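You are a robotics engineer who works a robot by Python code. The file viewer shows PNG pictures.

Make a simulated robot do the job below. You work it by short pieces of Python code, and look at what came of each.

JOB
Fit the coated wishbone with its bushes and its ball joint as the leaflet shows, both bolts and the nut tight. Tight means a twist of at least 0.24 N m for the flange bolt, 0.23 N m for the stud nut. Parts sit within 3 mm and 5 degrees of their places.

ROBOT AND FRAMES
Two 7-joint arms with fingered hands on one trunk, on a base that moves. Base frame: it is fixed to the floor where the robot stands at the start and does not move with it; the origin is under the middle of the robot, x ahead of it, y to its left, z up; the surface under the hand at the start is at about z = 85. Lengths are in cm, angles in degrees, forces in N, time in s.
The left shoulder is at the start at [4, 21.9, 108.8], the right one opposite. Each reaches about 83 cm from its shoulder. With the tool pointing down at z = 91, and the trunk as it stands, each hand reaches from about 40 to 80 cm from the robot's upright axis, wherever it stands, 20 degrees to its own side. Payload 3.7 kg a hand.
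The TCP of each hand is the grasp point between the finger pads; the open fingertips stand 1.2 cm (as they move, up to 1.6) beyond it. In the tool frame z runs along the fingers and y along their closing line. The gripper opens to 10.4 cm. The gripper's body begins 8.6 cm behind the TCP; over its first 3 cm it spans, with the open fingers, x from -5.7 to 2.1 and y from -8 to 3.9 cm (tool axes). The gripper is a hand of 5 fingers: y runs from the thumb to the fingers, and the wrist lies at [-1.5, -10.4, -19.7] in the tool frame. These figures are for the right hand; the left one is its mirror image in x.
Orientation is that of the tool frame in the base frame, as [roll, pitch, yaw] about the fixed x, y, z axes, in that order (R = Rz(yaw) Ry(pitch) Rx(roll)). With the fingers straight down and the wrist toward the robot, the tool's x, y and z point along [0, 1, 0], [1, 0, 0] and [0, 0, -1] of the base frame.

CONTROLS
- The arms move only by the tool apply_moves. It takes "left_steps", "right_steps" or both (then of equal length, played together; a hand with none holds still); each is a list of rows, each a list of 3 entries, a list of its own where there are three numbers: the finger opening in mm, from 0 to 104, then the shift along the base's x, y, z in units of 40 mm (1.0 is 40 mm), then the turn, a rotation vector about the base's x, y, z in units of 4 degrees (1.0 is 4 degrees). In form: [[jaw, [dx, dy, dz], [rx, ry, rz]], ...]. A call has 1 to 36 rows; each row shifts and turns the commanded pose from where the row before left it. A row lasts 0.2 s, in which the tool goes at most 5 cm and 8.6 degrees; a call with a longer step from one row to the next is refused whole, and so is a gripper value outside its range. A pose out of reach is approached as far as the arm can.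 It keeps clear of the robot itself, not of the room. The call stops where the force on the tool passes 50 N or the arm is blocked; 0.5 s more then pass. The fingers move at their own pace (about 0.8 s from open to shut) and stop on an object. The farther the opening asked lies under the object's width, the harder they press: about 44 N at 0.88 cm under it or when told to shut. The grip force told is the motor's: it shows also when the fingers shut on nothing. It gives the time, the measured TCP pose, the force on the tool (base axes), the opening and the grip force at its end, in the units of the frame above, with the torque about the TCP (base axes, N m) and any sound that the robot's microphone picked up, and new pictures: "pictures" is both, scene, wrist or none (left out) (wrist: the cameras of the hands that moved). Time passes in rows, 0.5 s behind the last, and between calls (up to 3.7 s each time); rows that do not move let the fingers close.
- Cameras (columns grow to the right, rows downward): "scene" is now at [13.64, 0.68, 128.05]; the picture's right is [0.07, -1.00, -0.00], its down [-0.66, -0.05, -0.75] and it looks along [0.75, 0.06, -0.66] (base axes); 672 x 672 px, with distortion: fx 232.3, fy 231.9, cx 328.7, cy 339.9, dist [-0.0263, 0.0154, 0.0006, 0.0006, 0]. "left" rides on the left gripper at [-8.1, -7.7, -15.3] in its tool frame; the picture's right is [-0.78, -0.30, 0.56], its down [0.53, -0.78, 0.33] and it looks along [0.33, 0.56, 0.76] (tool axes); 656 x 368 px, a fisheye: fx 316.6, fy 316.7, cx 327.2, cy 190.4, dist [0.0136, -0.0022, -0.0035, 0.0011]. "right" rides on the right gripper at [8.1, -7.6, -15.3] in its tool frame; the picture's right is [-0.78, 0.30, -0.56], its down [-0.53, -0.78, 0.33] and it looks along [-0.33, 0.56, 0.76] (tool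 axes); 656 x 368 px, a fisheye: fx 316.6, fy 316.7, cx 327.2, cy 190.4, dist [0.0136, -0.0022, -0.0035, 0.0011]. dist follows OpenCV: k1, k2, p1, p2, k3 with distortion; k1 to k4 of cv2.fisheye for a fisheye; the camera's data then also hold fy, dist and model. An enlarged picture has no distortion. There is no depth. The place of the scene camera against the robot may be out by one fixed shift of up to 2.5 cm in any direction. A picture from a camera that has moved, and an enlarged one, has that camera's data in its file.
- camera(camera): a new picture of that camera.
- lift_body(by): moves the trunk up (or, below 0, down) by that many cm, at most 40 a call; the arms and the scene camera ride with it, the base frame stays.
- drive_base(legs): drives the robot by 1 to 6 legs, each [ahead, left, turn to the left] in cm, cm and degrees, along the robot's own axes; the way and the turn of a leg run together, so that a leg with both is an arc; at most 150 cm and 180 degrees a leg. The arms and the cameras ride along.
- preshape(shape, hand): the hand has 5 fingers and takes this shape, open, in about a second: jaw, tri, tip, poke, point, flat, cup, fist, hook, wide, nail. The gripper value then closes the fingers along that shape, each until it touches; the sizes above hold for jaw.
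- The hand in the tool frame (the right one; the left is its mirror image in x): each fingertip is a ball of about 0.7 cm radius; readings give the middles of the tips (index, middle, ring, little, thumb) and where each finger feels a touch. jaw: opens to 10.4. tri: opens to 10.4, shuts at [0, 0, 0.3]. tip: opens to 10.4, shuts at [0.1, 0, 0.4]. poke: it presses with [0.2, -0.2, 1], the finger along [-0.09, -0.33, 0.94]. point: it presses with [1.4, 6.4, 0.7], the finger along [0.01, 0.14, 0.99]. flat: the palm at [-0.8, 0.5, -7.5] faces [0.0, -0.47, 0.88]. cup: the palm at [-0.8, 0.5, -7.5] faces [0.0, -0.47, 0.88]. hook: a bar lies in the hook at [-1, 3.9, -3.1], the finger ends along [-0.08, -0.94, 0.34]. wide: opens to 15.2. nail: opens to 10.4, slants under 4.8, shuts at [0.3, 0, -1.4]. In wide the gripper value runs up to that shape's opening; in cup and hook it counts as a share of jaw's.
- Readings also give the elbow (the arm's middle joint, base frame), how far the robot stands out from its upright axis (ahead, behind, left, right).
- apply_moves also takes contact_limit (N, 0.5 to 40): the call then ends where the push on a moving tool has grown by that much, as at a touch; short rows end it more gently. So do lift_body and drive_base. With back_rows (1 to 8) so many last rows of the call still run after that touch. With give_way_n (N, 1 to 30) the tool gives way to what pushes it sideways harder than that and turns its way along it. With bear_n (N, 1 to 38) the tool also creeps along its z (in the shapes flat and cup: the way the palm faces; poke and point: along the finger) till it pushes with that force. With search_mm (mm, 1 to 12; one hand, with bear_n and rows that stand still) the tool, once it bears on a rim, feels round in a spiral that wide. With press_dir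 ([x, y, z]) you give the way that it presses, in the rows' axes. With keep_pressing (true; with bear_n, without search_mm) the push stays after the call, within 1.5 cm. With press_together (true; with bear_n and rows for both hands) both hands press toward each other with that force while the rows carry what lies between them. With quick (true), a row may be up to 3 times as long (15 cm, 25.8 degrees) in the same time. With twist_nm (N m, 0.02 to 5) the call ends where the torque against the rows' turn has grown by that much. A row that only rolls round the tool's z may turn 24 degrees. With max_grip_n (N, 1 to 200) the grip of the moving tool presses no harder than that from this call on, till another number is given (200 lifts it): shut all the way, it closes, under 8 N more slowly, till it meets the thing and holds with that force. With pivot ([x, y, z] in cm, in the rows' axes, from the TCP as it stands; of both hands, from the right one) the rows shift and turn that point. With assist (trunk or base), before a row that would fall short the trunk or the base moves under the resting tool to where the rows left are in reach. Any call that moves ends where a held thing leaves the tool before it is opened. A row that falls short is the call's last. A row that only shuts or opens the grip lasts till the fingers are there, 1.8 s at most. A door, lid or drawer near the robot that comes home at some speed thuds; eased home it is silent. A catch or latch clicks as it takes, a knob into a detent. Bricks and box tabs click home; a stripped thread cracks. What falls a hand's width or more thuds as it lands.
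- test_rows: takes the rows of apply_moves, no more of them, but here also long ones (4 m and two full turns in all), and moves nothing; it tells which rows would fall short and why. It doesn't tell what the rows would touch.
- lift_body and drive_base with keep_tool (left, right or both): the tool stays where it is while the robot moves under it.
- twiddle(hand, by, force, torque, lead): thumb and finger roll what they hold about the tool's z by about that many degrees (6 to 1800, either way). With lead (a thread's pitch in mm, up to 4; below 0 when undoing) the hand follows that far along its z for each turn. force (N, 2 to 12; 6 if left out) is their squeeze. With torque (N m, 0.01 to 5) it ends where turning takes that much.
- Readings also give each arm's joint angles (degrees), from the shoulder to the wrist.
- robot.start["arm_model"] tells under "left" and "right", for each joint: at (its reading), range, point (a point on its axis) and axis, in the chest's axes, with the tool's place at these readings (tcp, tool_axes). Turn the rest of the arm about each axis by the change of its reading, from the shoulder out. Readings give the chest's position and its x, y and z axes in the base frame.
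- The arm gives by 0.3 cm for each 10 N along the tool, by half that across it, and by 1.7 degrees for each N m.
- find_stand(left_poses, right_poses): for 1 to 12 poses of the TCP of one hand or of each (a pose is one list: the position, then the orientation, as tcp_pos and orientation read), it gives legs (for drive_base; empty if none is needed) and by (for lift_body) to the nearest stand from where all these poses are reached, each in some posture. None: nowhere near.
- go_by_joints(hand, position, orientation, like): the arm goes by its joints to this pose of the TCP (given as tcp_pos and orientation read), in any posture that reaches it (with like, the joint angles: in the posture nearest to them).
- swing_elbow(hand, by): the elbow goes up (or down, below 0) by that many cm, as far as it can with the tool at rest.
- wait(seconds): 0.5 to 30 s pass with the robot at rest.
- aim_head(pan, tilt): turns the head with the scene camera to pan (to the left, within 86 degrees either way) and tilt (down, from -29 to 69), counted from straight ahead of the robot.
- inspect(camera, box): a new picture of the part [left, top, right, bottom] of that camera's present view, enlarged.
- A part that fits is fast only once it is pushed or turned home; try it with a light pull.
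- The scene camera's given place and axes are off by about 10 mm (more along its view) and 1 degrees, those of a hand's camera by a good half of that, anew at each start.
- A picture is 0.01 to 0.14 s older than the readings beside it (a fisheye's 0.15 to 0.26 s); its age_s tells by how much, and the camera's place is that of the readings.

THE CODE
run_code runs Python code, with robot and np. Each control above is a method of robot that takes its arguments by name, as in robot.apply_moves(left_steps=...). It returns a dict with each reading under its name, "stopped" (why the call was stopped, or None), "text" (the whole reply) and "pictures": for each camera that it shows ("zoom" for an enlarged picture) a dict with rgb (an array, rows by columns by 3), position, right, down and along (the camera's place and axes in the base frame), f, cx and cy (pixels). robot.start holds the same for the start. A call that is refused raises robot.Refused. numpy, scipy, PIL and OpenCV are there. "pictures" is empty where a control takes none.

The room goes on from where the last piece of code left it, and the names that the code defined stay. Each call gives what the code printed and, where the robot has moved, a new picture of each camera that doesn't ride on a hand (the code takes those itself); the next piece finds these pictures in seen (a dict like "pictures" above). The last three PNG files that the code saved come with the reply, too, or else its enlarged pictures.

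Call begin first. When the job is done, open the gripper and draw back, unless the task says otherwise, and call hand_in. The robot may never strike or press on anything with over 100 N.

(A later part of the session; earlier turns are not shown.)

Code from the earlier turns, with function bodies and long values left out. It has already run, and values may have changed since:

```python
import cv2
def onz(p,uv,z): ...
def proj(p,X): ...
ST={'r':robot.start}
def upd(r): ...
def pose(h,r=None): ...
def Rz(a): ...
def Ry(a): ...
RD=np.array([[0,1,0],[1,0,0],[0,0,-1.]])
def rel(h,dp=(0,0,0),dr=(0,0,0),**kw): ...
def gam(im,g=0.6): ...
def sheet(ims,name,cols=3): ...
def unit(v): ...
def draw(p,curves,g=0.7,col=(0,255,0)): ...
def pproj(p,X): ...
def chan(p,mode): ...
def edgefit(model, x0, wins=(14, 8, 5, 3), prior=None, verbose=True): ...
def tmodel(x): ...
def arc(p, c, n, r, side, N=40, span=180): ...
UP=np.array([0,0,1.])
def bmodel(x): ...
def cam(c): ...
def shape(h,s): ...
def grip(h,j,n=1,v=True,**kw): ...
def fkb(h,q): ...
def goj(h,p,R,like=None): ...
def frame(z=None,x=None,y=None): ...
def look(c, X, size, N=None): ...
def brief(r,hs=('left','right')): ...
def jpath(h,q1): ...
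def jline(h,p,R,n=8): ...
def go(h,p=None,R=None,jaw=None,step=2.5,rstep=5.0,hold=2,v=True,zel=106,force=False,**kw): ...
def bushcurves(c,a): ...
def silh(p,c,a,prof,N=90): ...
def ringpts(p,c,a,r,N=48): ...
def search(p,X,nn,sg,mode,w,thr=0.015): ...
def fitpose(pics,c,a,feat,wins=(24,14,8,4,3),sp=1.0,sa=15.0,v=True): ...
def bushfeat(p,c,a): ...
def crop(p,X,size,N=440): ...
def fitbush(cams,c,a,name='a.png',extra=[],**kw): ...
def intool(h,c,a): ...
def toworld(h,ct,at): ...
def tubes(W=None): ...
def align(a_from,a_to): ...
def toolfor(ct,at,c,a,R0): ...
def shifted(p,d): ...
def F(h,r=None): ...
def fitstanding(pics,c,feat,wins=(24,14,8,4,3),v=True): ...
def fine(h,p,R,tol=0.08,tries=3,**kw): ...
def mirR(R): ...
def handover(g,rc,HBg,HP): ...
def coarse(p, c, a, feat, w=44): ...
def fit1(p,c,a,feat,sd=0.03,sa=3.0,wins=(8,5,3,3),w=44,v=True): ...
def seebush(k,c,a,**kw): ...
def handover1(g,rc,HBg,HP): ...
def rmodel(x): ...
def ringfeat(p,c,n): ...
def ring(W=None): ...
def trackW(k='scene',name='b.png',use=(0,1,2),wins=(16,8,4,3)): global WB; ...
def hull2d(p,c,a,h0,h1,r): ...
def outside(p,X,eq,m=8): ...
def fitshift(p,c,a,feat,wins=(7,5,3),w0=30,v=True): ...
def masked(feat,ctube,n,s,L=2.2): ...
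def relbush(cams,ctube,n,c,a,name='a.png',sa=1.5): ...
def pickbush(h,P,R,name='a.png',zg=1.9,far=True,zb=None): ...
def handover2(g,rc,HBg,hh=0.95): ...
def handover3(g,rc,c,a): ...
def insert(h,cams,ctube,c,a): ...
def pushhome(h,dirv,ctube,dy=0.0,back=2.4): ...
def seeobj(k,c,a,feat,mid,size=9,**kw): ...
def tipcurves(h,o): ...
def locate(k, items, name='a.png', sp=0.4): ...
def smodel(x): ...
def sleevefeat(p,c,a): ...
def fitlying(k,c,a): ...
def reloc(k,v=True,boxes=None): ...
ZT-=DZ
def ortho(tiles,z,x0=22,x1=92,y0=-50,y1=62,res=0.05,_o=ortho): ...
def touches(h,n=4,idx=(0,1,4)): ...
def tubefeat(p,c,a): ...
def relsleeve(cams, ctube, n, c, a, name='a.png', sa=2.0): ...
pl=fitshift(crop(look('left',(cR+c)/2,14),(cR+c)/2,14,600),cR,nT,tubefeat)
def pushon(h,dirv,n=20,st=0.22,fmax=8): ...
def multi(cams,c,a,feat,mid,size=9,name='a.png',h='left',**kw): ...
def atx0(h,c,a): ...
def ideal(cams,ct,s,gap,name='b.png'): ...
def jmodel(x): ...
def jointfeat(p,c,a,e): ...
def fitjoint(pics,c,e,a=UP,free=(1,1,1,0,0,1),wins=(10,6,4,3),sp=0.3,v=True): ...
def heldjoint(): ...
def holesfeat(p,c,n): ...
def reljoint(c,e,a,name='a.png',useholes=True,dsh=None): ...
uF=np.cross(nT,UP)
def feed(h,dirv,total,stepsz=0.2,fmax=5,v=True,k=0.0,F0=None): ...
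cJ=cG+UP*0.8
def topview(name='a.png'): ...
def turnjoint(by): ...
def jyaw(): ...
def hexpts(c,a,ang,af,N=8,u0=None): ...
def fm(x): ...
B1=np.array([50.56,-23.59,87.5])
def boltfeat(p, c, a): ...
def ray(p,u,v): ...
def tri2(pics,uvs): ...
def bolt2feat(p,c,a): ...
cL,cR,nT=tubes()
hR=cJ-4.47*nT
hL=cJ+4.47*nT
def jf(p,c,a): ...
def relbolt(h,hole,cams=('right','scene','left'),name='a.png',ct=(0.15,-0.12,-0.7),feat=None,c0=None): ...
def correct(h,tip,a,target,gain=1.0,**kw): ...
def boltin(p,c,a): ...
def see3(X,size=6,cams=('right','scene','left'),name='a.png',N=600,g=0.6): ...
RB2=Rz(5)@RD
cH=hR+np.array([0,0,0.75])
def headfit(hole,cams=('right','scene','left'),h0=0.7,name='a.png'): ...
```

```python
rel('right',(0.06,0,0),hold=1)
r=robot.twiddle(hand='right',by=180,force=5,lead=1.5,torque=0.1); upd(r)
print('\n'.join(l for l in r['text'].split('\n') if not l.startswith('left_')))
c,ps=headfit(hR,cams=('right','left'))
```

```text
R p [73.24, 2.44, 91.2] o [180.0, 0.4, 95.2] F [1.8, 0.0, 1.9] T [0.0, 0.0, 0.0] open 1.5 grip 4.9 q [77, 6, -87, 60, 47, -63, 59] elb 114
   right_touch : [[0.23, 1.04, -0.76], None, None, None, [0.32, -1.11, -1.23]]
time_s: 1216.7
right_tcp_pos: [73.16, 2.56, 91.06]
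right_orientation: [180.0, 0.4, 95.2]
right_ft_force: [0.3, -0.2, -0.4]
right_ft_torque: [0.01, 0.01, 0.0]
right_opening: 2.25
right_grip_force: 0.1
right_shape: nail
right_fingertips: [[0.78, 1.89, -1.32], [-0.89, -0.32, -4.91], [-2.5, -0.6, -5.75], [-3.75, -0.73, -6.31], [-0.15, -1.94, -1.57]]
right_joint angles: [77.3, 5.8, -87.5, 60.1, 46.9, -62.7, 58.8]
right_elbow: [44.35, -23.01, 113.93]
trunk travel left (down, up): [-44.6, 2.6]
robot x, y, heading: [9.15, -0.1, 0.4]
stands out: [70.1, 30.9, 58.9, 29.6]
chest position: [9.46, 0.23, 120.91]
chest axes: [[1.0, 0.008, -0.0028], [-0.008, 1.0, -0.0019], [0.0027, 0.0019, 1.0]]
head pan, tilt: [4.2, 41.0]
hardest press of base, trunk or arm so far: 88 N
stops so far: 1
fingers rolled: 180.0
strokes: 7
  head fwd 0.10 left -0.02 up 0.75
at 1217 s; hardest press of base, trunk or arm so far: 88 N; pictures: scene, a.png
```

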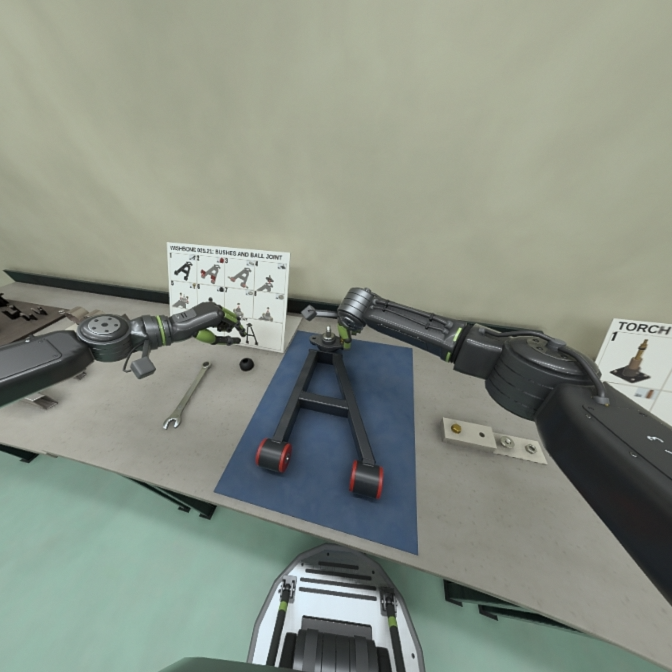

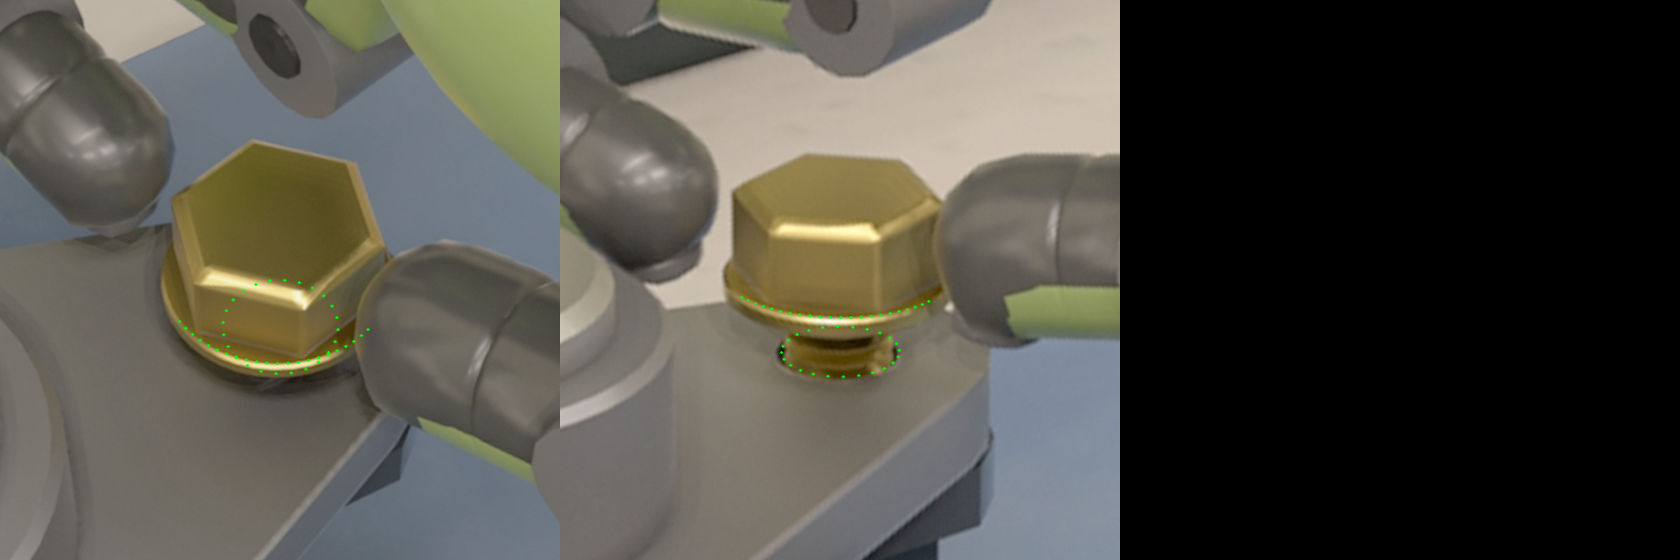

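```python
def tw(h,by,force=5,lead=1.5,torque=0.1):
    kw=dict(hand=h,by=by,force=force)
    if lead: kw['lead']=lead
    if torque: kw['torque']=torque
    r=robot.twiddle(**kw); upd(r)
    skip=('trunk','robot x','stands','chest','head pan','hardest','stops so',h+'_joint',h+'_elbow',h+'_shape','left_' if h=='right' else 'right_')
    print(' | '.join(l for l in r['text'].split('\n') if not l.startswith(skip)))
    return r
def headh(hole,k='left',name='a.png',hs=np.arange(0,0.9,0.2)):
    mid=(hole+cJ)/2+np.array([0,0,1.8]); ims=[]
    for k in (k if isinstance(k,tuple) else (k,)):
        full=cam(k); q=crop(look(k,mid,14,full),mid,12,720); q2=fitshift(q,cJ,UP,jf,w0=24,v=False); d=q2['position']-q['position']
        q=shifted(crop(look(k,hole+[0,0,0.6]-d,7,full),hole+[0,0,0.6]-d,5,600),d)
        v=unit(q['position']-hole); w=unit(v*np.array([1,1,0])); im=gam(q['rgb'],0.6).copy()
        for h_ in hs:
            u,vv=proj(q,hole+w*1.04+UP*h_); cv2.line(im,(int(u-12),int(round(vv))),(int(u+12),int(round(vv))),(0,255,0),1); cv2.putText(im,'%.1f'%h_,(int(u+14),int(vv+4)),0,0.4,(0,255,0),1)
        ims.append(im)
    sheet(ims,name,len(ims))
r=tw('right',720)
headh(hR,('left','right'))
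```

```text
time_s: 1258.5 | right_tcp_pos: [73.15, 2.56, 90.78] | right_orientation: [180.0, 0.4, 95.2] | right_ft_force: [0.4, -0.4, 0.4] | right_mean force: [-0.13, -0.41, 0.6] | right_ft_torque: [-0.03, 0.01, 0.02] | right_opening: 2.25 | right_grip_force: 0.0 | right_fingertips: [[0.84, 1.77, -1.27], [-0.89, -0.32, -4.91], [-2.52, -0.7, -5.72], [-3.59, -0.73, -6.45], [-0.43, -1.78, -1.46]] | fingers rolled: 718.0 | strokes: 20
at 1259 s; hardest press of base, trunk or arm so far: 88 N; pictures: scene, a.png
```

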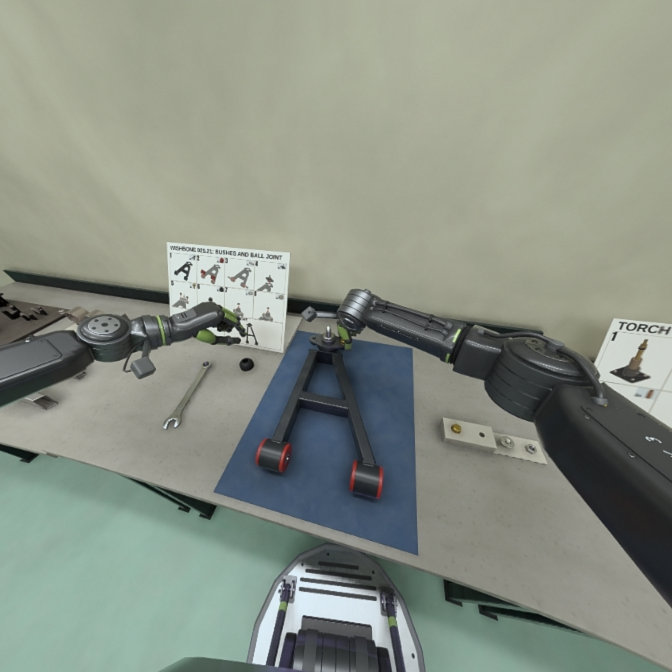

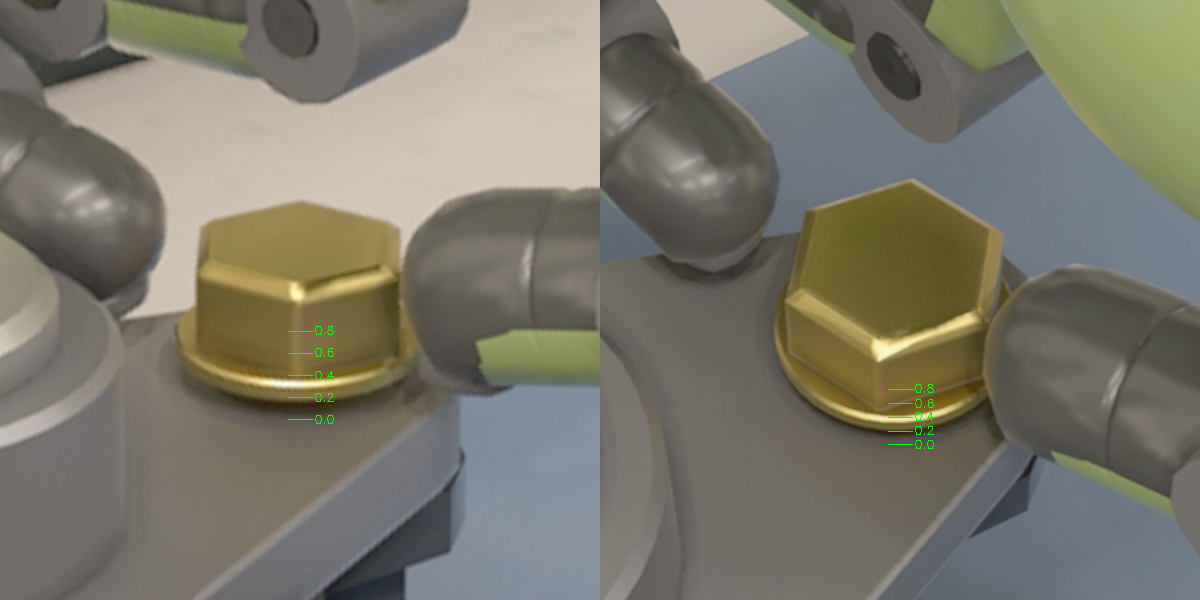

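```python
grip('right',32)
rel('right',(0,0,1.5),hold=0,step=0.8)
p0,R0=pose('right')
go('right',p0+np.array([0,-1,8]),R0,hold=0)
go('right',np.array([50,-42,103]),Rz(-8.5)@RD)
RB1=Rz(-38.5)@RD
print(jline('left',np.array([60,15,104]),RB1,n=6))
for yw in (-38.5,-98.5,21.5):
    print(yw); print(jline('left',B1+np.array([0,0,2]),Rz(yw)@RD,n=8))
```

```text
R p [73.17, 2.56, 90.79] o [180.0, 0.4, 95.2] F [-0.25, 0.12, -0.04] T [0.02, 0.01, -0.02] open 3.19 grip 0.1 q [77, 6, -88, 60, 47, -62, 59] elb 114
   tips [[0.19, 2.33, -1.31], [-0.81, -0.4, -4.69], [-2.57, -0.74, -5.49], [-3.58, -0.87, -6.24], [0.2, -2.46, -1.51]]
R p [73.26, 2.65, 92.41] o [180.0, 0.4, 95.2] F [0.2, 0.8, -0.3] T [0.03, 0.0, 0.01] open 3.19 grip 0.1 q [78, 6, -86, 61, 48, -64, 58] elb 115
R p [73.28, 1.56, 100.55] o [180.0, 0.4, 95.2] F [-0.2, 0.2, 0.5] T [0.0, -0.02, 0.0] open 3.19 grip 0.0 q [86, 8, -83, 65, 54, -71, 55] elb 119
R p [49.81, -41.99, 103.12] o [179.8, -0.2, 81.3] F [0.01, -0.02, 0.33] T [-0.04, -0.01, 0.03] open 3.2 grip 0.0 q [80, 96, -76, 123, 71, -64, 40] elb 121
[[ 79.11  73.84 -88.13 103.99 124.26 -21.46 -42.99   0.02   0.23 118.29]
 [ 87.    70.88 -93.46 106.79 103.83 -25.14 -18.5    0.02   0.19 119.49]
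 [ 91.49  66.87 -95.08 108.44  91.49 -31.91  -1.92   0.01   0.1  120.45]
 [ 94.92  61.98 -95.84 108.83  85.83 -39.5    8.44   0.     0.05 121.48]
 [ 97.88  56.37 -96.52 107.94  84.07 -46.9   15.34   0.     0.02 122.67]
 [100.41  50.25 -97.18 105.84  84.62 -53.77  20.15   0.     0.02 123.96]]
-38.5
[[  91.99   70.53 -108.66  109.3   127.85   -8.52  -44.56    0.05    0.52  120.05]
 [ 116.64   53.04 -141.99  115.86  147.25   11.18  -49.37    0.02    0.25  127.85]
 [ 116.76   38.45 -144.    118.32  161.     22.08  -52.31    0.11    1.5   130.34]
 [ 114.95   25.35 -144.    116.22  161.     26.94  -42.83    0.38    6.16  131.12]
 [ 114.46   12.12 -144.    110.59  161.     25.42  -31.59    0.59   10.92  131.76]
 [ 115.43   -1.85 -144.    101.08  161.     16.73  -17.89    0.73   14.73  132.44]
 [ 116.64  -16.34 -144.     88.32  161.      3.42   -3.35    1.05   16.53  132.36]
 [ 110.08  -20.   -142.58   80.63  161.      2.11   -1.92    2.39   20.1   128.91]]
-98.5
[[  75.03   70.14  -87.37  104.96  131.73  -20.07  -56.16    0.01    0.13  117.08]
 [  83.91   62.38  -98.46  107.67  118.31  -17.78  -42.56    0.02    0.16  118.22]
 [  90.88   51.86 -107.68  107.94  107.14  -15.92  -29.21    0.02    0.17  119.98]
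 [  94.13   39.61 -112.31  105.47   99.7   -16.07  -18.81    0.01    0.12  121.36]
 [  94.01   27.04 -112.59   99.97   98.73  -19.22  -15.7     0.      0.02  121.55]
 [  91.42   14.58 -109.99   91.02  102.4   -25.48  -19.36    0.01    0.05  120.37]
 [  87.5     1.56 -106.49   77.94  107.24  -34.06  -26.78    0.01    0.07  118.34]
 [  82.66  -13.41 -103.05   58.69  111.65  -44.68  -37.26    0.02    0.09  115.97]]
21.5
[[  53.18   70.3   -62.87  113.3    73.69  -19.53    5.32    0.09    0.83  113.57]
 [  42.3    56.9   -50.96  122.66   36.08  -42.9    39.87    0.02    0.2   107.34]
 [  42.49   41.17  -54.    125.6    20.44  -65.62   52.23    0.01    0.08  102.67]
 [  44.04   24.79  -59.88  122.18    9.71  -84.21   60.1     0.01    0.06   99.75]
 [  45.19    9.18  -64.98  113.05    2.36  -97.19   66.9     0.01    0.04   98.62]
 [  45.77   -5.55  -68.08   99.05   -2.01 -104.74   73.59    0.01    0.04   98.93]
 [  46.8   -20.    -69.43   80.07   -3.43 -107.26   81.1     0.01    0.05  100.85]
 [  67.02  -20.    -89.39   73.9    31.92  -96.14  109.9     2.33   10.09  108.95]]
at 1268 s; hardest press of base, trunk or arm so far: 88 N; pictures: scene
```

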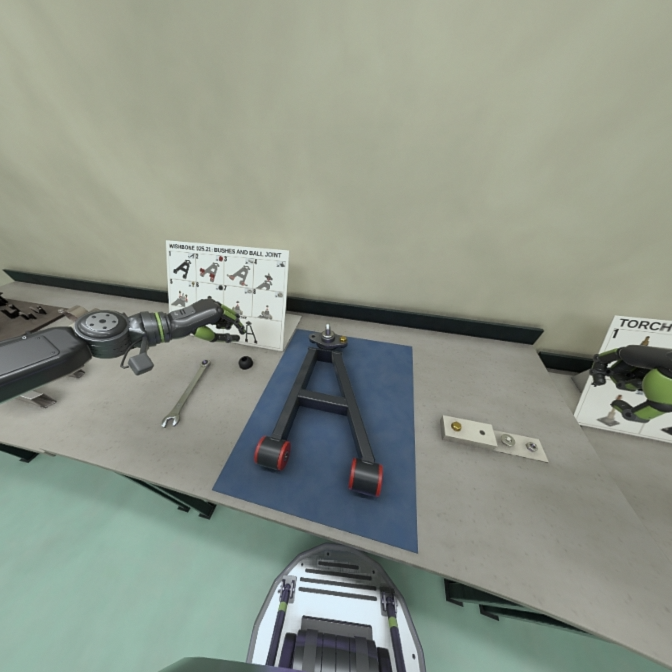

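```python
go('left',np.array([60,15,104]),RB1,force=True)
for yw in (-38.5,-68,-98.5):
    print(yw); print(jline('left',B1+np.array([0,0,-0.7]),Rz(yw)@RD,n=6))
```

```text
L p [60.1, 14.85, 104.03] o [179.8, 0.1, 51.4] F [-0.1, 0.06, 0.38] T [-0.01, -0.04, 0.01] open 0.63 grip 0.1 q [106, 50, -103, 106, 87, -50, 21] elb 126
-38.5
[[ 102.04   41.15 -103.85  108.62   75.92  -49.49   35.87    0.01    0.06  124.87]
 [  97.85   31.26 -103.55  108.57   65.71  -51.29   49.33    0.01    0.05  123.47]
 [  93.47   20.34 -103.36  105.29   57.95  -54.12   59.25    0.      0.03  121.48]
 [  89.17    8.92 -103.67   98.84   52.69  -56.48   65.62    0.      0.02  119.17]
 [  84.76   -2.75 -104.43   89.19   49.43  -57.55   68.83    0.      0.01  116.72]
 [  79.63  -14.74 -105.43   75.91   47.67  -56.98   68.83    0.01    0.02  114.15]]
-68
[[ 101.92   41.51 -103.89  107.19   80.55  -47.52   27.46    0.      0.03  124.79]
 [  98.08   32.26 -104.09  106.08   74.25  -45.8    33.35    0.      0.03  123.53]
 [  94.09   22.16 -104.25  102.13   69.37  -44.63   36.76    0.      0.02  121.75]
 [  90.1    11.54 -104.65   95.3    66.72  -43.26   37.02    0.      0.01  119.65]
 [  85.93    0.55 -105.29   85.44   66.81  -41.34   33.58    0.01    0.02  117.32]
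 [  80.78  -10.95 -105.58   71.89   69.99  -39.32   25.19    0.01    0.05  114.65]]
-98.5
[[ 101.29   41.77 -103.3   105.52   85.64  -46.43   18.31    0.      0.01  124.52]
 [  97.12   32.74 -103.15  102.72   85.19  -43.3    14.3     0.      0.01  123.08]
 [  92.69   22.74 -102.67   96.95   86.67  -41.26    7.18    0.      0.03  121.06]
 [  87.59   12.01 -101.42   87.95   90.36  -41.02   -3.85    0.01    0.05  118.38]
 [  81.53    0.36  -99.06   75.04   95.4   -43.35  -18.79    0.01    0.07  115.12]
 [  74.76  -13.43  -95.72   56.06  100.59  -48.51  -37.65    0.02    0.1   111.93]]
at 1272 s; hardest press of base, trunk or arm so far: 88 N; pictures: scene
```

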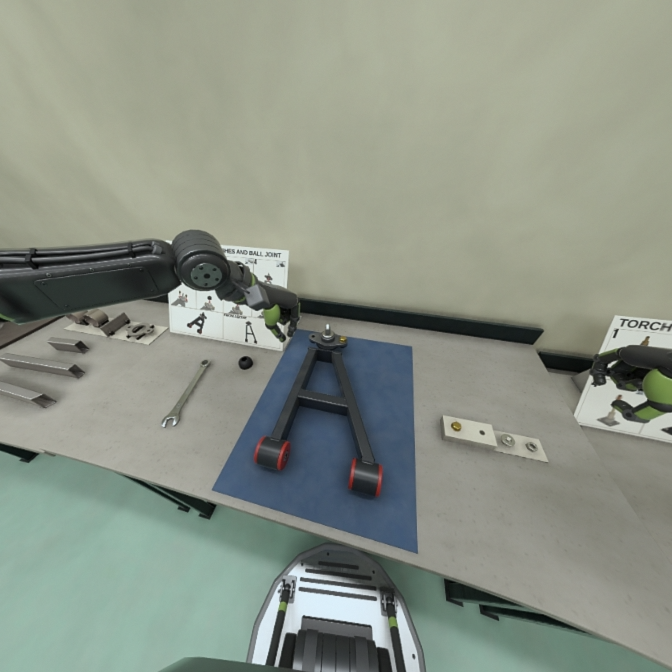

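```python
shape('left','nail'); grip('left',28,n=2)
go('left',B1+np.array([0,0,9]),RB1)
go('left',B1-RB1@np.array([-0.25,0,0])+np.array([0,0,1.6]),RB1,step=1.5)
def headonly(k,B,name='a.png',size=5):
    pic=crop(look(k,B+[0,0,0.5],size+2),B+[0,0,0.5],size,500); 
    c,a=fit1(pic,B,UP,boltfeat,sd=0.03,sa=0.3,w=60)
    c=pic['position']+(c-pic['position'])*(B[2]-pic['position'][2])/(c[2]-pic['position'][2])
    return c,draw(pic,[f[0] for f in boltfeat(pic,c,UP)])
xx,o0=reloc('left')
p0,R0=pose('left')
c,im=headonly('left',B1-xx[:3]); print('in tool',R0.T@(c-p0),'true',c+xx[:3])
pics=[crop(look(k,B1+[0,0,1],12),B1+[0,0,1],10,500) for k in ('left','scene')]
sheet([im]+[draw(p,tipcurves('left',p['position'])) for p in pics],'c.png',3)
print(ST['r']['left_fingertips'])
```

```text
L p [60.11, 14.74, 104.05] o [179.8, 0.1, 51.4] F [0.14, -0.07, 0.14] T [0.0, 0.02, 0.0] open 2.79 grip 0.1 q [105, 50, -103, 106, 87, -50, 21] elb 126
   tips [[-0.17, 2.17, -1.42], [0.88, -0.43, -4.66], [2.56, -0.7, -5.5], [3.57, -0.82, -6.19], [-0.24, -2.21, -1.46]]
L p [50.21, -23.39, 96.55] o [180.0, 0.0, 51.4] F [0.24, -0.42, 0.1] T [0.0, 0.05, 0.0] open 2.82 grip 0.1 q [86, -12, -93, 84, 54, -68, 64] elb 118
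L p [50.94, -23.28, 88.94] o [-179.8, -0.1, 51.9] F [0.32, 0.39, 0.3] T [-0.03, 0.0, 0.0] open 2.82 grip 0.0 q [72, -12, -93, 79, 41, -67, 60] elb 111
  reloc left n 386 shift [ 0.    0.39 -0.01] rot [0.03 0.09 0.01] sd [0.01 0.01 0.01 0.02 0.01 0.01] spread [10.18  4.15]
  fit1 n 90 med 1.01 moved [ 0.05  0.04 -0.05] tilt 0.2
in tool [-0.75  0.12  1.43] true [ 50.58 -23.55  87.5 ]
[[-0.17, 2.17, -1.42], [0.88, -0.43, -4.66], [2.56, -0.7, -5.5], [3.57, -0.82, -6.19], [-0.24, -2.21, -1.46]]
at 1282 s; hardest press of base, trunk or arm so far: 88 N; pictures: scene, c.png
```

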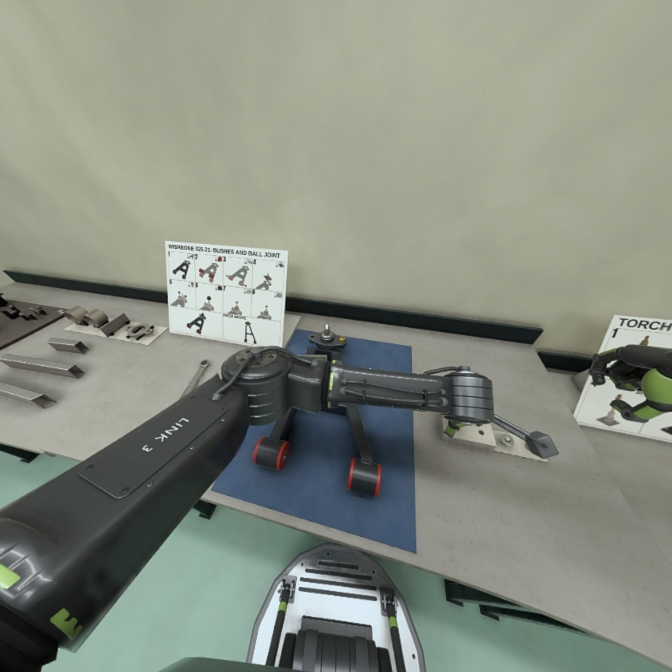

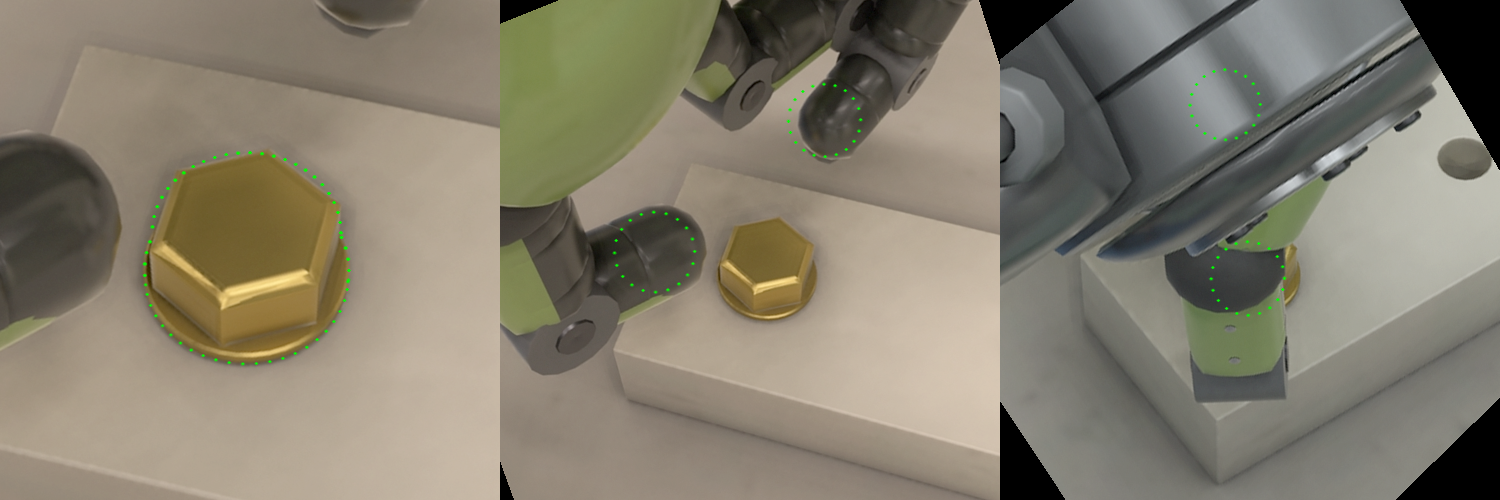

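```python
go('left',p0+R0@np.array([-0.42,0.0,1.5]),RB1,step=0.8)
xx,o0=reloc('left')
p0,R0=pose('left')
c,im=headonly('left',B1-xx[:3]); print('in tool',R0.T@(c-p0),'true',c+xx[:3])
pics=[crop(look(k,B1+[0,0,1],12),B1+[0,0,1],8,500) for k in ('left',)]
sheet([im]+[draw(p,tipcurves('left',p['position'])) for p in pics],'c.png',2)
```

```text
L p [50.78, -23.65, 87.48] o [179.7, 0.0, 51.4] F [0.06, 0.17, -0.04] T [0.0, 0.0, -0.02] open 2.82 grip 0.0 q [69, -12, -93, 78, 38, -66, 60] elb 109
  reloc left n 313 shift [0.08 0.35 0.19] rot [-0.1   0.31  0.15] sd [0.01 0.01 0.01 0.02 0.01 0.01] spread [12.05  4.97]
  fit1 n 91 med 1.00 moved [ 0.1   0.05 -0.01] tilt 0.2
in tool [-0.32 -0.01  0.17] true [ 50.66 -23.54  87.5 ]
at 1283 s; hardest press of base, trunk or arm so far: 88 N; pictures: scene, c.png
```

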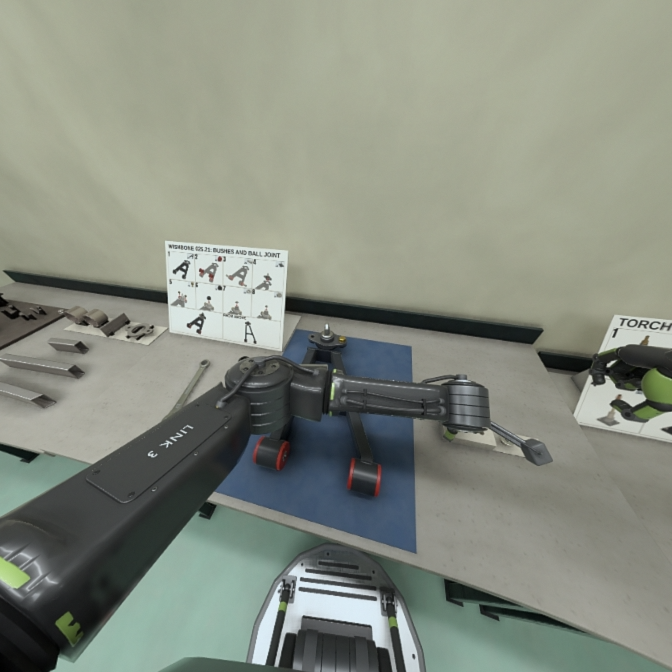

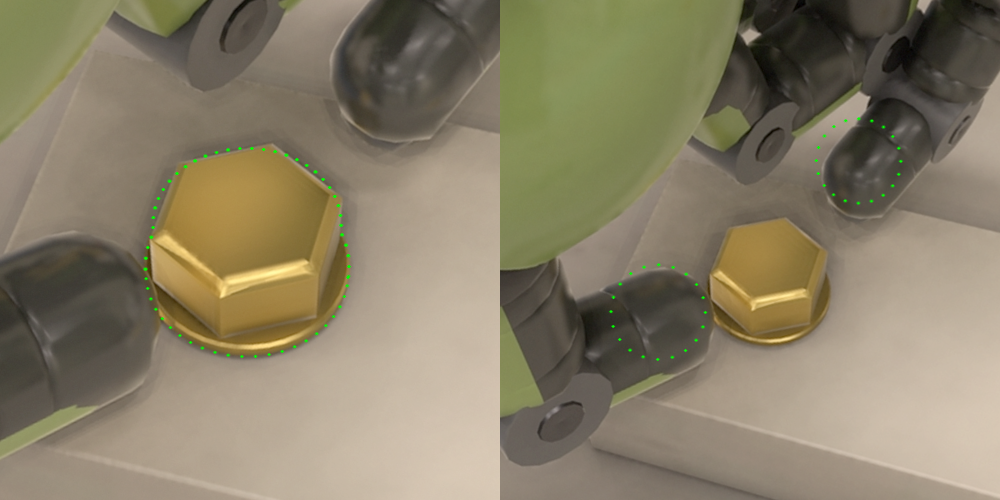

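```python
feed('left',-UP,1.3,stepsz=0.15,fmax=1.8)
grip('left',4,max_grip_n=7)
touches('left',n=3)
pics=see3(B1+np.array([0,0,0.6]),6,cams=('left',))
```

```text
0.19:0.0(-0.1,-0.3) 0.29:-0.3(0.0,0.1) 0.35:-0.2(-0.2,-0.0) 0.77:-0.1(0.1,0.3) 0.85:-1.1(-0.5,-0.1) 0.82:-4.2(0.4,0.2)
L p [50.88, -23.93, 86.65] o [179.6, 0.0, 51.5] F [0.08, 0.2, 4.21] T [-0.01, -0.03, 0.01] open 1.85 grip 1.1 q [68, -12, -93, 76, 38, -64, 59] elb 109
   left_touch : [[-0.41, 1.01, -0.73], None, None, None, [-0.19, -1.44, -0.79]]
   tips [[-0.34, 1.44, -1.41], [0.88, -0.43, -4.66], [2.56, -0.7, -5.5], [3.57, -0.82, -6.19], [-0.19, -1.65, -1.54]]
  touch [[-0.24, 0.98, -0.79], [nan, nan, nan], [-0.07, -1.18, -0.81]] tips [[-0.26, 1.4, -1.35], [0.89, -0.37, -5.41], [-0.31, -1.7, -1.53]] open 1.47 grip 7.0 F [-0.72  1.02  4.78]
at 1292 s; hardest press of base, trunk or arm so far: 88 N; pictures: scene, a.png
```

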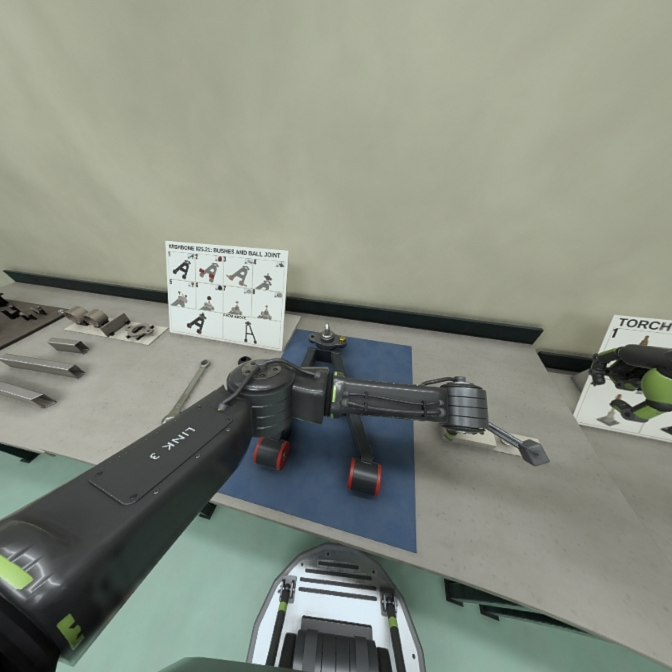

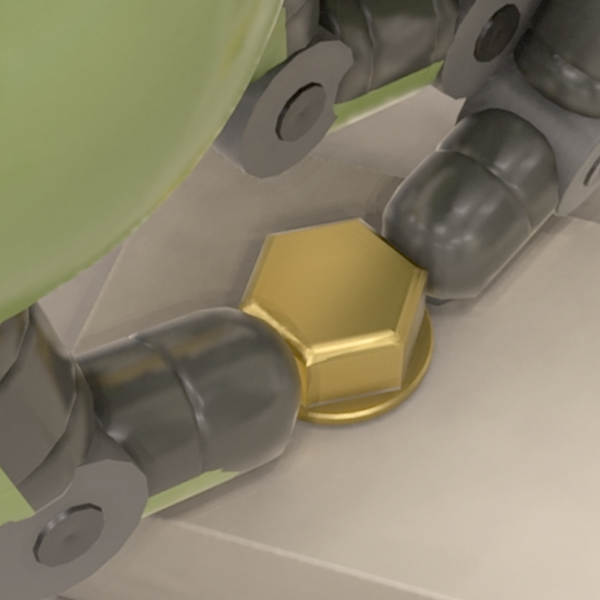

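```python
rel('left',(0,0,0.3),hold=1)
grip('left',0,max_grip_n=10)
touches('left',n=2)
rel('left',(0,0,1.0),hold=1)
touches('left',n=4)
pics=see3(B1+np.array([0,0,1.0]),6,cams=('left',))
```

```text
L p [50.78, -23.61, 86.75] o [179.8, 0.0, 51.4] F [0.2, 0.2, -0.4] T [0.03, 0.01, 0.03] open 1.47 grip 2.9 q [69, -12, -93, 77, 38, -65, 59] elb 109
   left_touch : [[-0.2, 0.95, -0.78], None, None, None, [-0.13, -1.11, -0.86]]
L p [50.79, -23.62, 86.76] o [179.8, 0.0, 51.4] F [-0.04, -0.04, -0.07] T [-0.01, -0.01, 0.04] open 1.46 grip 4.3 q [69, -12, -93, 77, 38, -65, 59] elb 109
   left_touch : [[-0.24, 0.89, -0.8], None, None, None, [-0.09, -1.13, -0.82]]
   tips [[-0.33, 1.31, -1.28], [0.88, -0.37, -5.55], [2.52, -0.6, -6.31], [3.64, -0.69, -6.82], [-0.1, -1.74, -1.38]]
  touch [[-0.15, 0.9, -0.86], [nan, nan, nan], [-0.09, -1.14, -0.82]] tips [[-0.33, 1.31, -1.28], [0.88, -0.37, -5.55], [-0.1, -1.74, -1.38]] open 1.46 grip 4.9 F [ 0.17  0.   -0.3 ] 
L p [50.84, -23.68, 87.73] o [179.8, 0.0, 51.4] F [-0.2, 0.1, -0.1] T [0.02, 0.02, 0.05] open 1.46 grip 4.7 q [69, -12, -92, 78, 38, -66, 59] elb 110
   left_touch : [[-0.22, 0.9, -0.85], None, None, None, [-0.1, -1.1, -0.77]]
  touch [[-0.21, 0.89, -0.79], [nan, nan, nan], [-0.08, -1.13, -0.8]] tips [[-0.33, 1.31, -1.28], [0.88, -0.37, -5.55], [-0.1, -1.74, -1.38]] open 1.46 grip 4.1 F [ 0.38 -0.11 -0.63]
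at 1297 s; hardest press of base, trunk or arm so far: 88 N; pictures: scene, a.png
```

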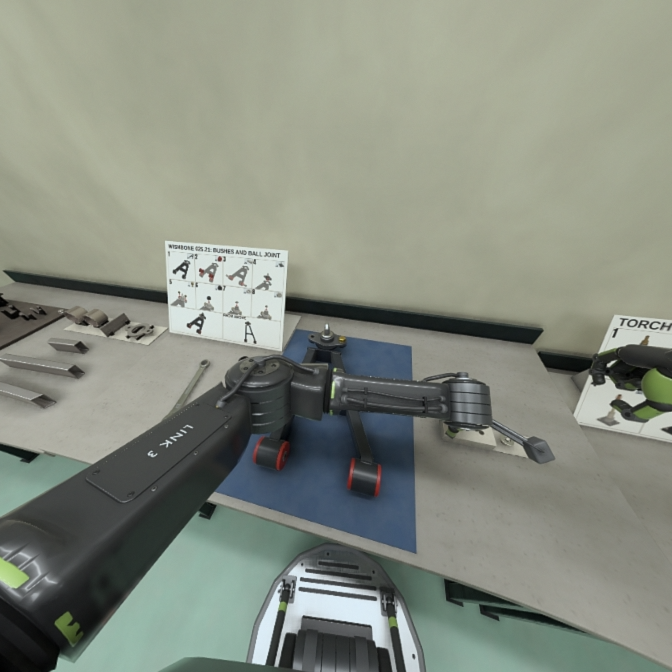

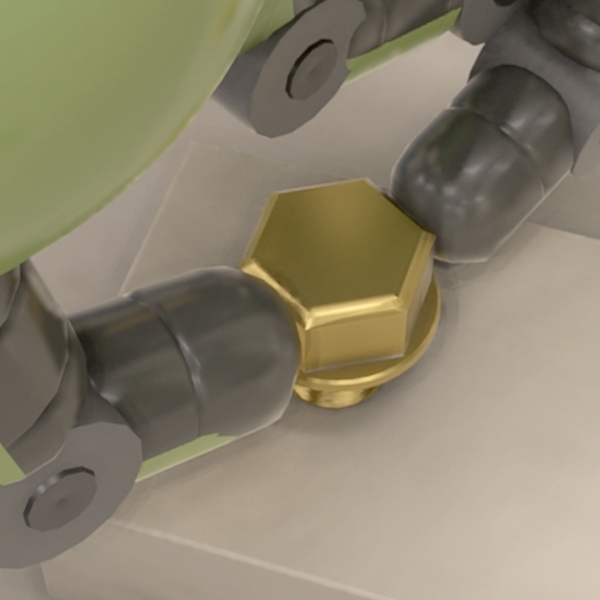

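```python
rel('left',(0,0,2.2),hold=1,step=0.8)
touches('left',n=1)
RL=Rz(-18.5)@RD
go('left',np.array([53,-14,93.6]),RB1,step=1.5,hold=0)
go('left',hL-12*uF+np.array([0,0,2.6]),RL,step=1.5)
touches('left',n=2)
ps=cam('scene')
print(onz(ps,(284,349),ZT))
pl=cam('left')
sheet([gam(pl['rgb'],0.8)],'a.png',1)
```

```text
L p [50.87, -23.64, 89.93] o [179.9, -0.1, 51.5] F [0.3, 0.2, 0.0] T [-0.02, 0.0, -0.02] open 1.46 grip 4.6 q [71, -12, -90, 79, 40, -68, 58] elb 110
   left_touch : [[-0.26, 0.98, -0.86], None, None, None, [-0.1, -1.14, -0.76]]
  touch [[-0.18, 0.93, -0.79], [nan, nan, nan], [-0.17, -1.07, -0.87]] tips [[-0.33, 1.31, -1.28], [0.88, -0.37, -5.55], [-0.1, -1.74, -1.38]] open 1.46 grip 5.0 F [ 0.38  0.4  -0.7 ] 
L p [52.83, -14.2, 93.82] o [-179.6, 0.0, 51.4] F [0.3, -0.1, -0.7] T [0.0, 0.01, -0.02] open 1.46 grip 4.5 q [75, 5, -86, 96, 46, -72, 55] elb 112
   left_touch : [[-0.15, 0.84, -0.78], None, None, None, [-0.07, -1.21, -0.82]]
L p [62.55, 13.56, 93.99] o [179.5, -0.3, 71.7] F [-0.08, 0.0, 0.16] T [-0.02, 0.02, 0.02] open 1.47 grip 4.0 q [74, 44, -81, 105, 51, -63, 48] elb 114
   left_touch : [[-0.15, 0.89, -0.83], None, None, None, [-0.05, -1.1, -0.83]]
  touch [[-0.2, 0.92, -0.77], [nan, nan, nan], [-0.1, -1.11, -0.78]] tips [[-0.23, 1.41, -1.42], [0.9, -0.3, -5.59], [-0.1, -1.74, -1.38]] open 1.47 grip 4.6 F [ 0.41  0.04 -0.56] 
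Traceback (most recent call last):
  File "code162", line 8, in <module>
    print(onz(ps,(284,349),ZT))
          ~~~^^^^^^^^^^^^^^^^^
  File "code4", line 16, in onz
    v=ray(p,uv); o=np.array(p['position'])
TypeError: ray() missing 1 required positional argument: 'v'
at 1307 s; hardest press of base, trunk or arm so far: 88 N; pictures: scene
```

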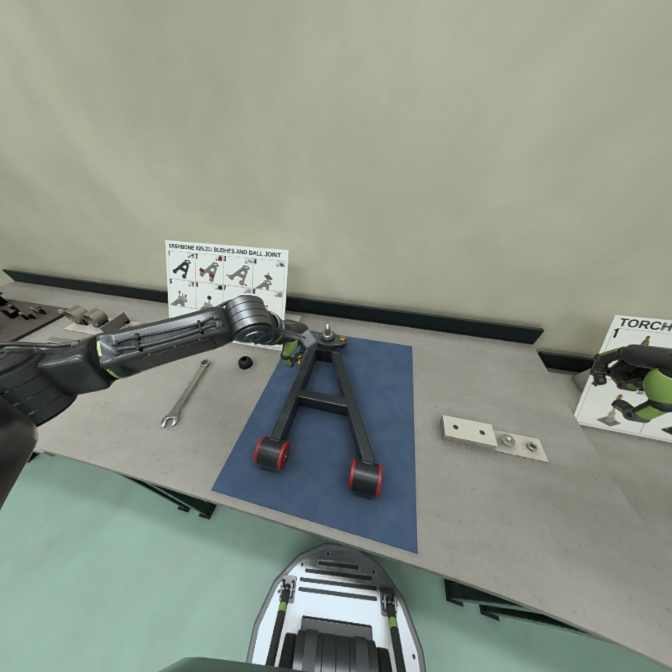

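```python
import linecache
ray2=ray
L=linecache.getlines('code4'); j=4
while not L[j].startswith('def '): j+=1
src=''.join(L[3:j]); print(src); exec(src,globals())
def tri2(pics,uvs):
    A=np.zeros((3,3));b=np.zeros(3);rs=[ray2(p,*uv) for p,uv in zip(pics,uvs)]
    for o,d in rs: M=np.eye(3)-np.outer(d,d); A+=M; b+=M@o
    X=np.linalg.solve(A,b); return X,[round(float(np.linalg.norm(np.cross(X-o,d))),2) for o,d in rs]
ps=cam('scene')
print(onz(ps,(284,349),ZT), onz(ps,(245,366),ZT))
pRc=np.array([56.5,-10.5,101.9]); RRc=Rz(33)@Ry(-35)@RD
print(jline('right',pRc,RRc,n=6))
print(jline('left',hL+np.array([0,0,2.4]),RL,n=3))
```

```text
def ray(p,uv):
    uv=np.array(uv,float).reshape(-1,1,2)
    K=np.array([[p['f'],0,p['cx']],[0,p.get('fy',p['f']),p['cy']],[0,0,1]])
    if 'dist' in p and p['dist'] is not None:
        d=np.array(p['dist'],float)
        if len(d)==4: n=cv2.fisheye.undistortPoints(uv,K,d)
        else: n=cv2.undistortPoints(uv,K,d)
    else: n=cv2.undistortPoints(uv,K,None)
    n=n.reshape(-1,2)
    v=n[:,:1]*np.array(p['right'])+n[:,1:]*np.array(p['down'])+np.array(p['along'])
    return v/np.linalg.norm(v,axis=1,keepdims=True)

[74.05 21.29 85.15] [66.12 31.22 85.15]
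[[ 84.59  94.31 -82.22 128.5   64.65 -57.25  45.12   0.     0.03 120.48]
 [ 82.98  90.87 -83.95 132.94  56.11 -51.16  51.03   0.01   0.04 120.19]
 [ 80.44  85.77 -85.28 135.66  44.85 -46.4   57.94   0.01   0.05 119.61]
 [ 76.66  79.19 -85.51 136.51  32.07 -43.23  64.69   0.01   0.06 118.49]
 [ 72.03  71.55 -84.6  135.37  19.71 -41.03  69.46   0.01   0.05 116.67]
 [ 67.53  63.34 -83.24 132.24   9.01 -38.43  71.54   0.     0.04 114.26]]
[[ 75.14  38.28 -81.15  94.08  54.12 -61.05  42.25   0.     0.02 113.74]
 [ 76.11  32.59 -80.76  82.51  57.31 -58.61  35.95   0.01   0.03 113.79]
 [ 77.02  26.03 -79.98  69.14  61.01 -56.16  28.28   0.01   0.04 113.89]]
at 1307 s; hardest press of base, trunk or arm so far: 88 N; pictures: none, as the robot has not moved
```

```python
go('right',pRc,RRc,jaw=10)
go('left',hL+np.array([0,0,2.4])-RL@np.array([-0.17,-0.12,0]),RL,step=1.2)
cb,ab,tp=relbolt('left',hL,ct=(-0.17,-0.12,-0.75))
```

```text
R p [56.56, -10.49, 101.76] o [145.3, 0.2, 122.6] F [0.07, -0.33, -0.38] T [-0.04, 0.0, -0.05] open 0.9 grip 0.2 q [68, 63, -84, 132, 9, -40, 72] elb 114
   left_touch : [[-0.21, 0.83, -0.78], None, None, None, [-0.14, -1.09, -0.84]]
L p [74.31, 11.43, 93.84] o [179.9, 0.2, 71.5] F [0.06, 0.09, -0.34] T [0.0, -0.01, -0.01] open 1.47 grip 4.0 q [77, 26, -80, 70, 61, -56, 29] elb 114
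   left_touch : [[-0.14, 0.95, -0.81], None, None, None, [-0.05, -1.11, -0.8]]
  fit n 231 med px 0.93 c [74.07 11.32 94.48] a [-0.012, 0.008, 1.0]
  tip-hole fwd -0.12 left -0.33 up 1.06 | head fwd -0.14 left -0.32 up 3.26 | tilt fwd -0.8 left 0.3 in tool [-0.18 -0.19 -0.64]
at 1314 s; hardest press of base, trunk or arm so far: 88 N; pictures: scene, a.png
```

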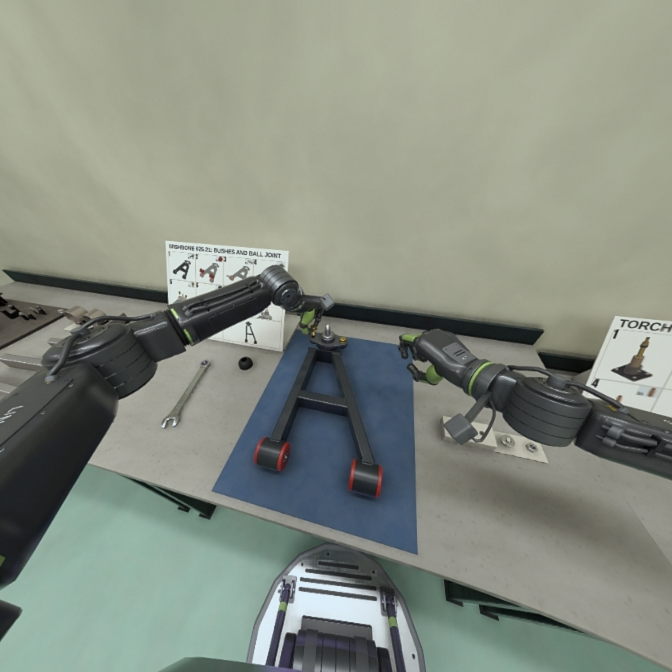

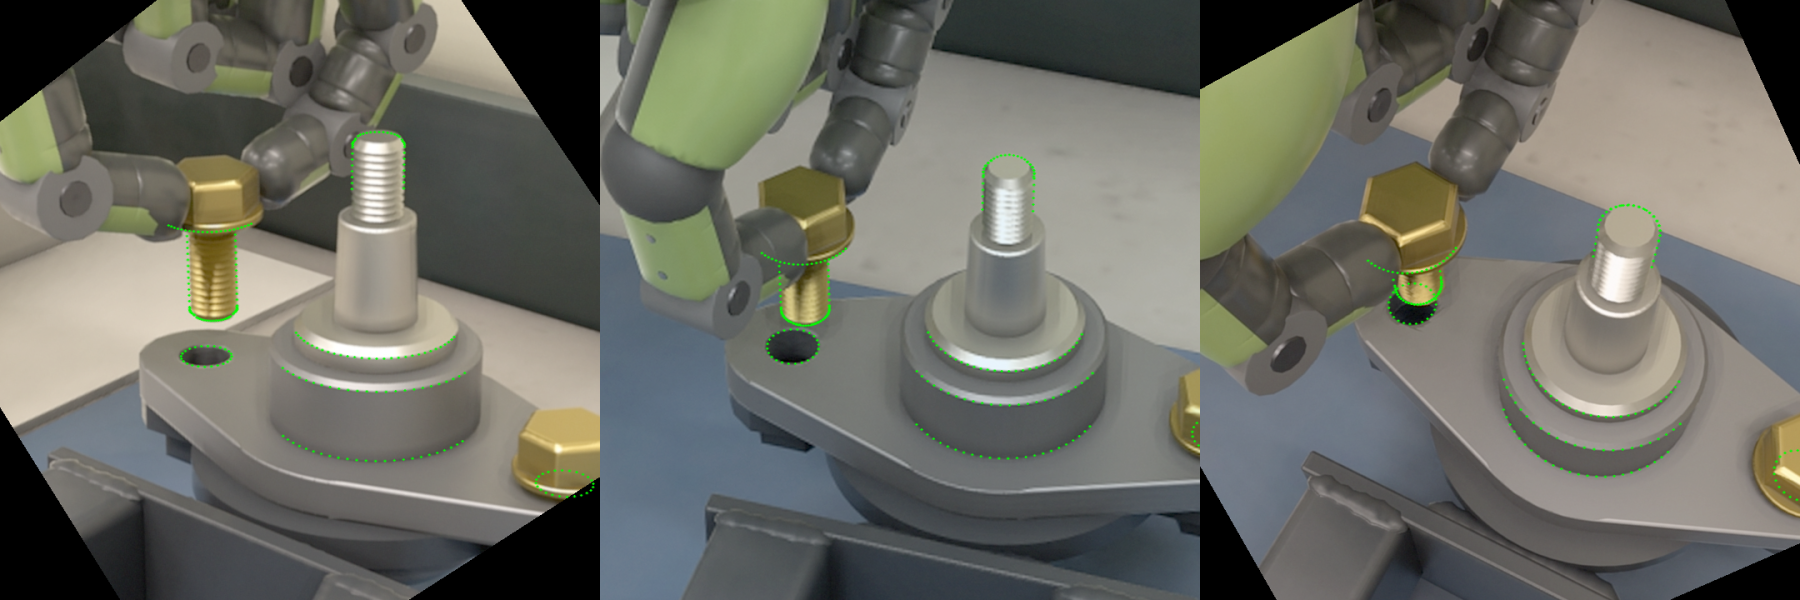

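```python
tgt=hL+0.02*uF
for it in range(5):
    off=(tgt-tp)*np.array([1,1,0])
    if np.linalg.norm(off)<0.09 and (tp-hL)[2]<0.3: break
    rel('left',off*0.85+np.array([0,0,0.15-(tp-hL)[2]])*0.85,hold=2,v=False)
    cb,ab,tp=relbolt('left',hL,name=None,ct=(-0.17,-0.15,-0.7))
off=(tgt-tp)*np.array([1,1,0])
if np.linalg.norm(off)<0.12:
    feed('left',-UP,0.7,stepsz=0.2,fmax=1.5)
cb,ab,tp=relbolt('left',hL,ct=(-0.17,-0.15,-0.7),feat=boltin)
```

```text
fit n 229 med px 0.78 c [74.21 11.74 93.77] a [0.027, 0.009, 1.0]
  tip-hole fwd -0.12 left 0.09 up 0.35 | head fwd -0.07 left 0.12 up 2.55 | tilt fwd 1.4 left 0.7 in tool [-0.28 -0.33 -0.88]
  fit n 231 med px 0.49 c [74.37 11.63 93.64] a [0.03, -0.006, 1.0]
  tip-hole fwd 0.03 left 0.04 up 0.23 | head fwd 0.10 left 0.03 up 2.42 | tilt fwd 1.8 left -0.1 in tool [-0.18 -0.22 -0.84]
 0.24:0.4(-0.2,0.0) 0.27:0.5(0.6,0.1) 0.74:0.4(0.1,-0.1)
  fit n 84 med px 0.81 c [74.1  11.45 92.49] a [0.524, 0.351, 0.776]
  tip-hole fwd -1.16 left -1.12 up -0.44 | head fwd -0.14 left -0.19 up 1.27 | tilt fwd 26.7 left 24.4 in tool [-0.37 -0.41 -0.42]
at 1319 s; hardest press of base, trunk or arm so far: 88 N; pictures: scene, a.png
```

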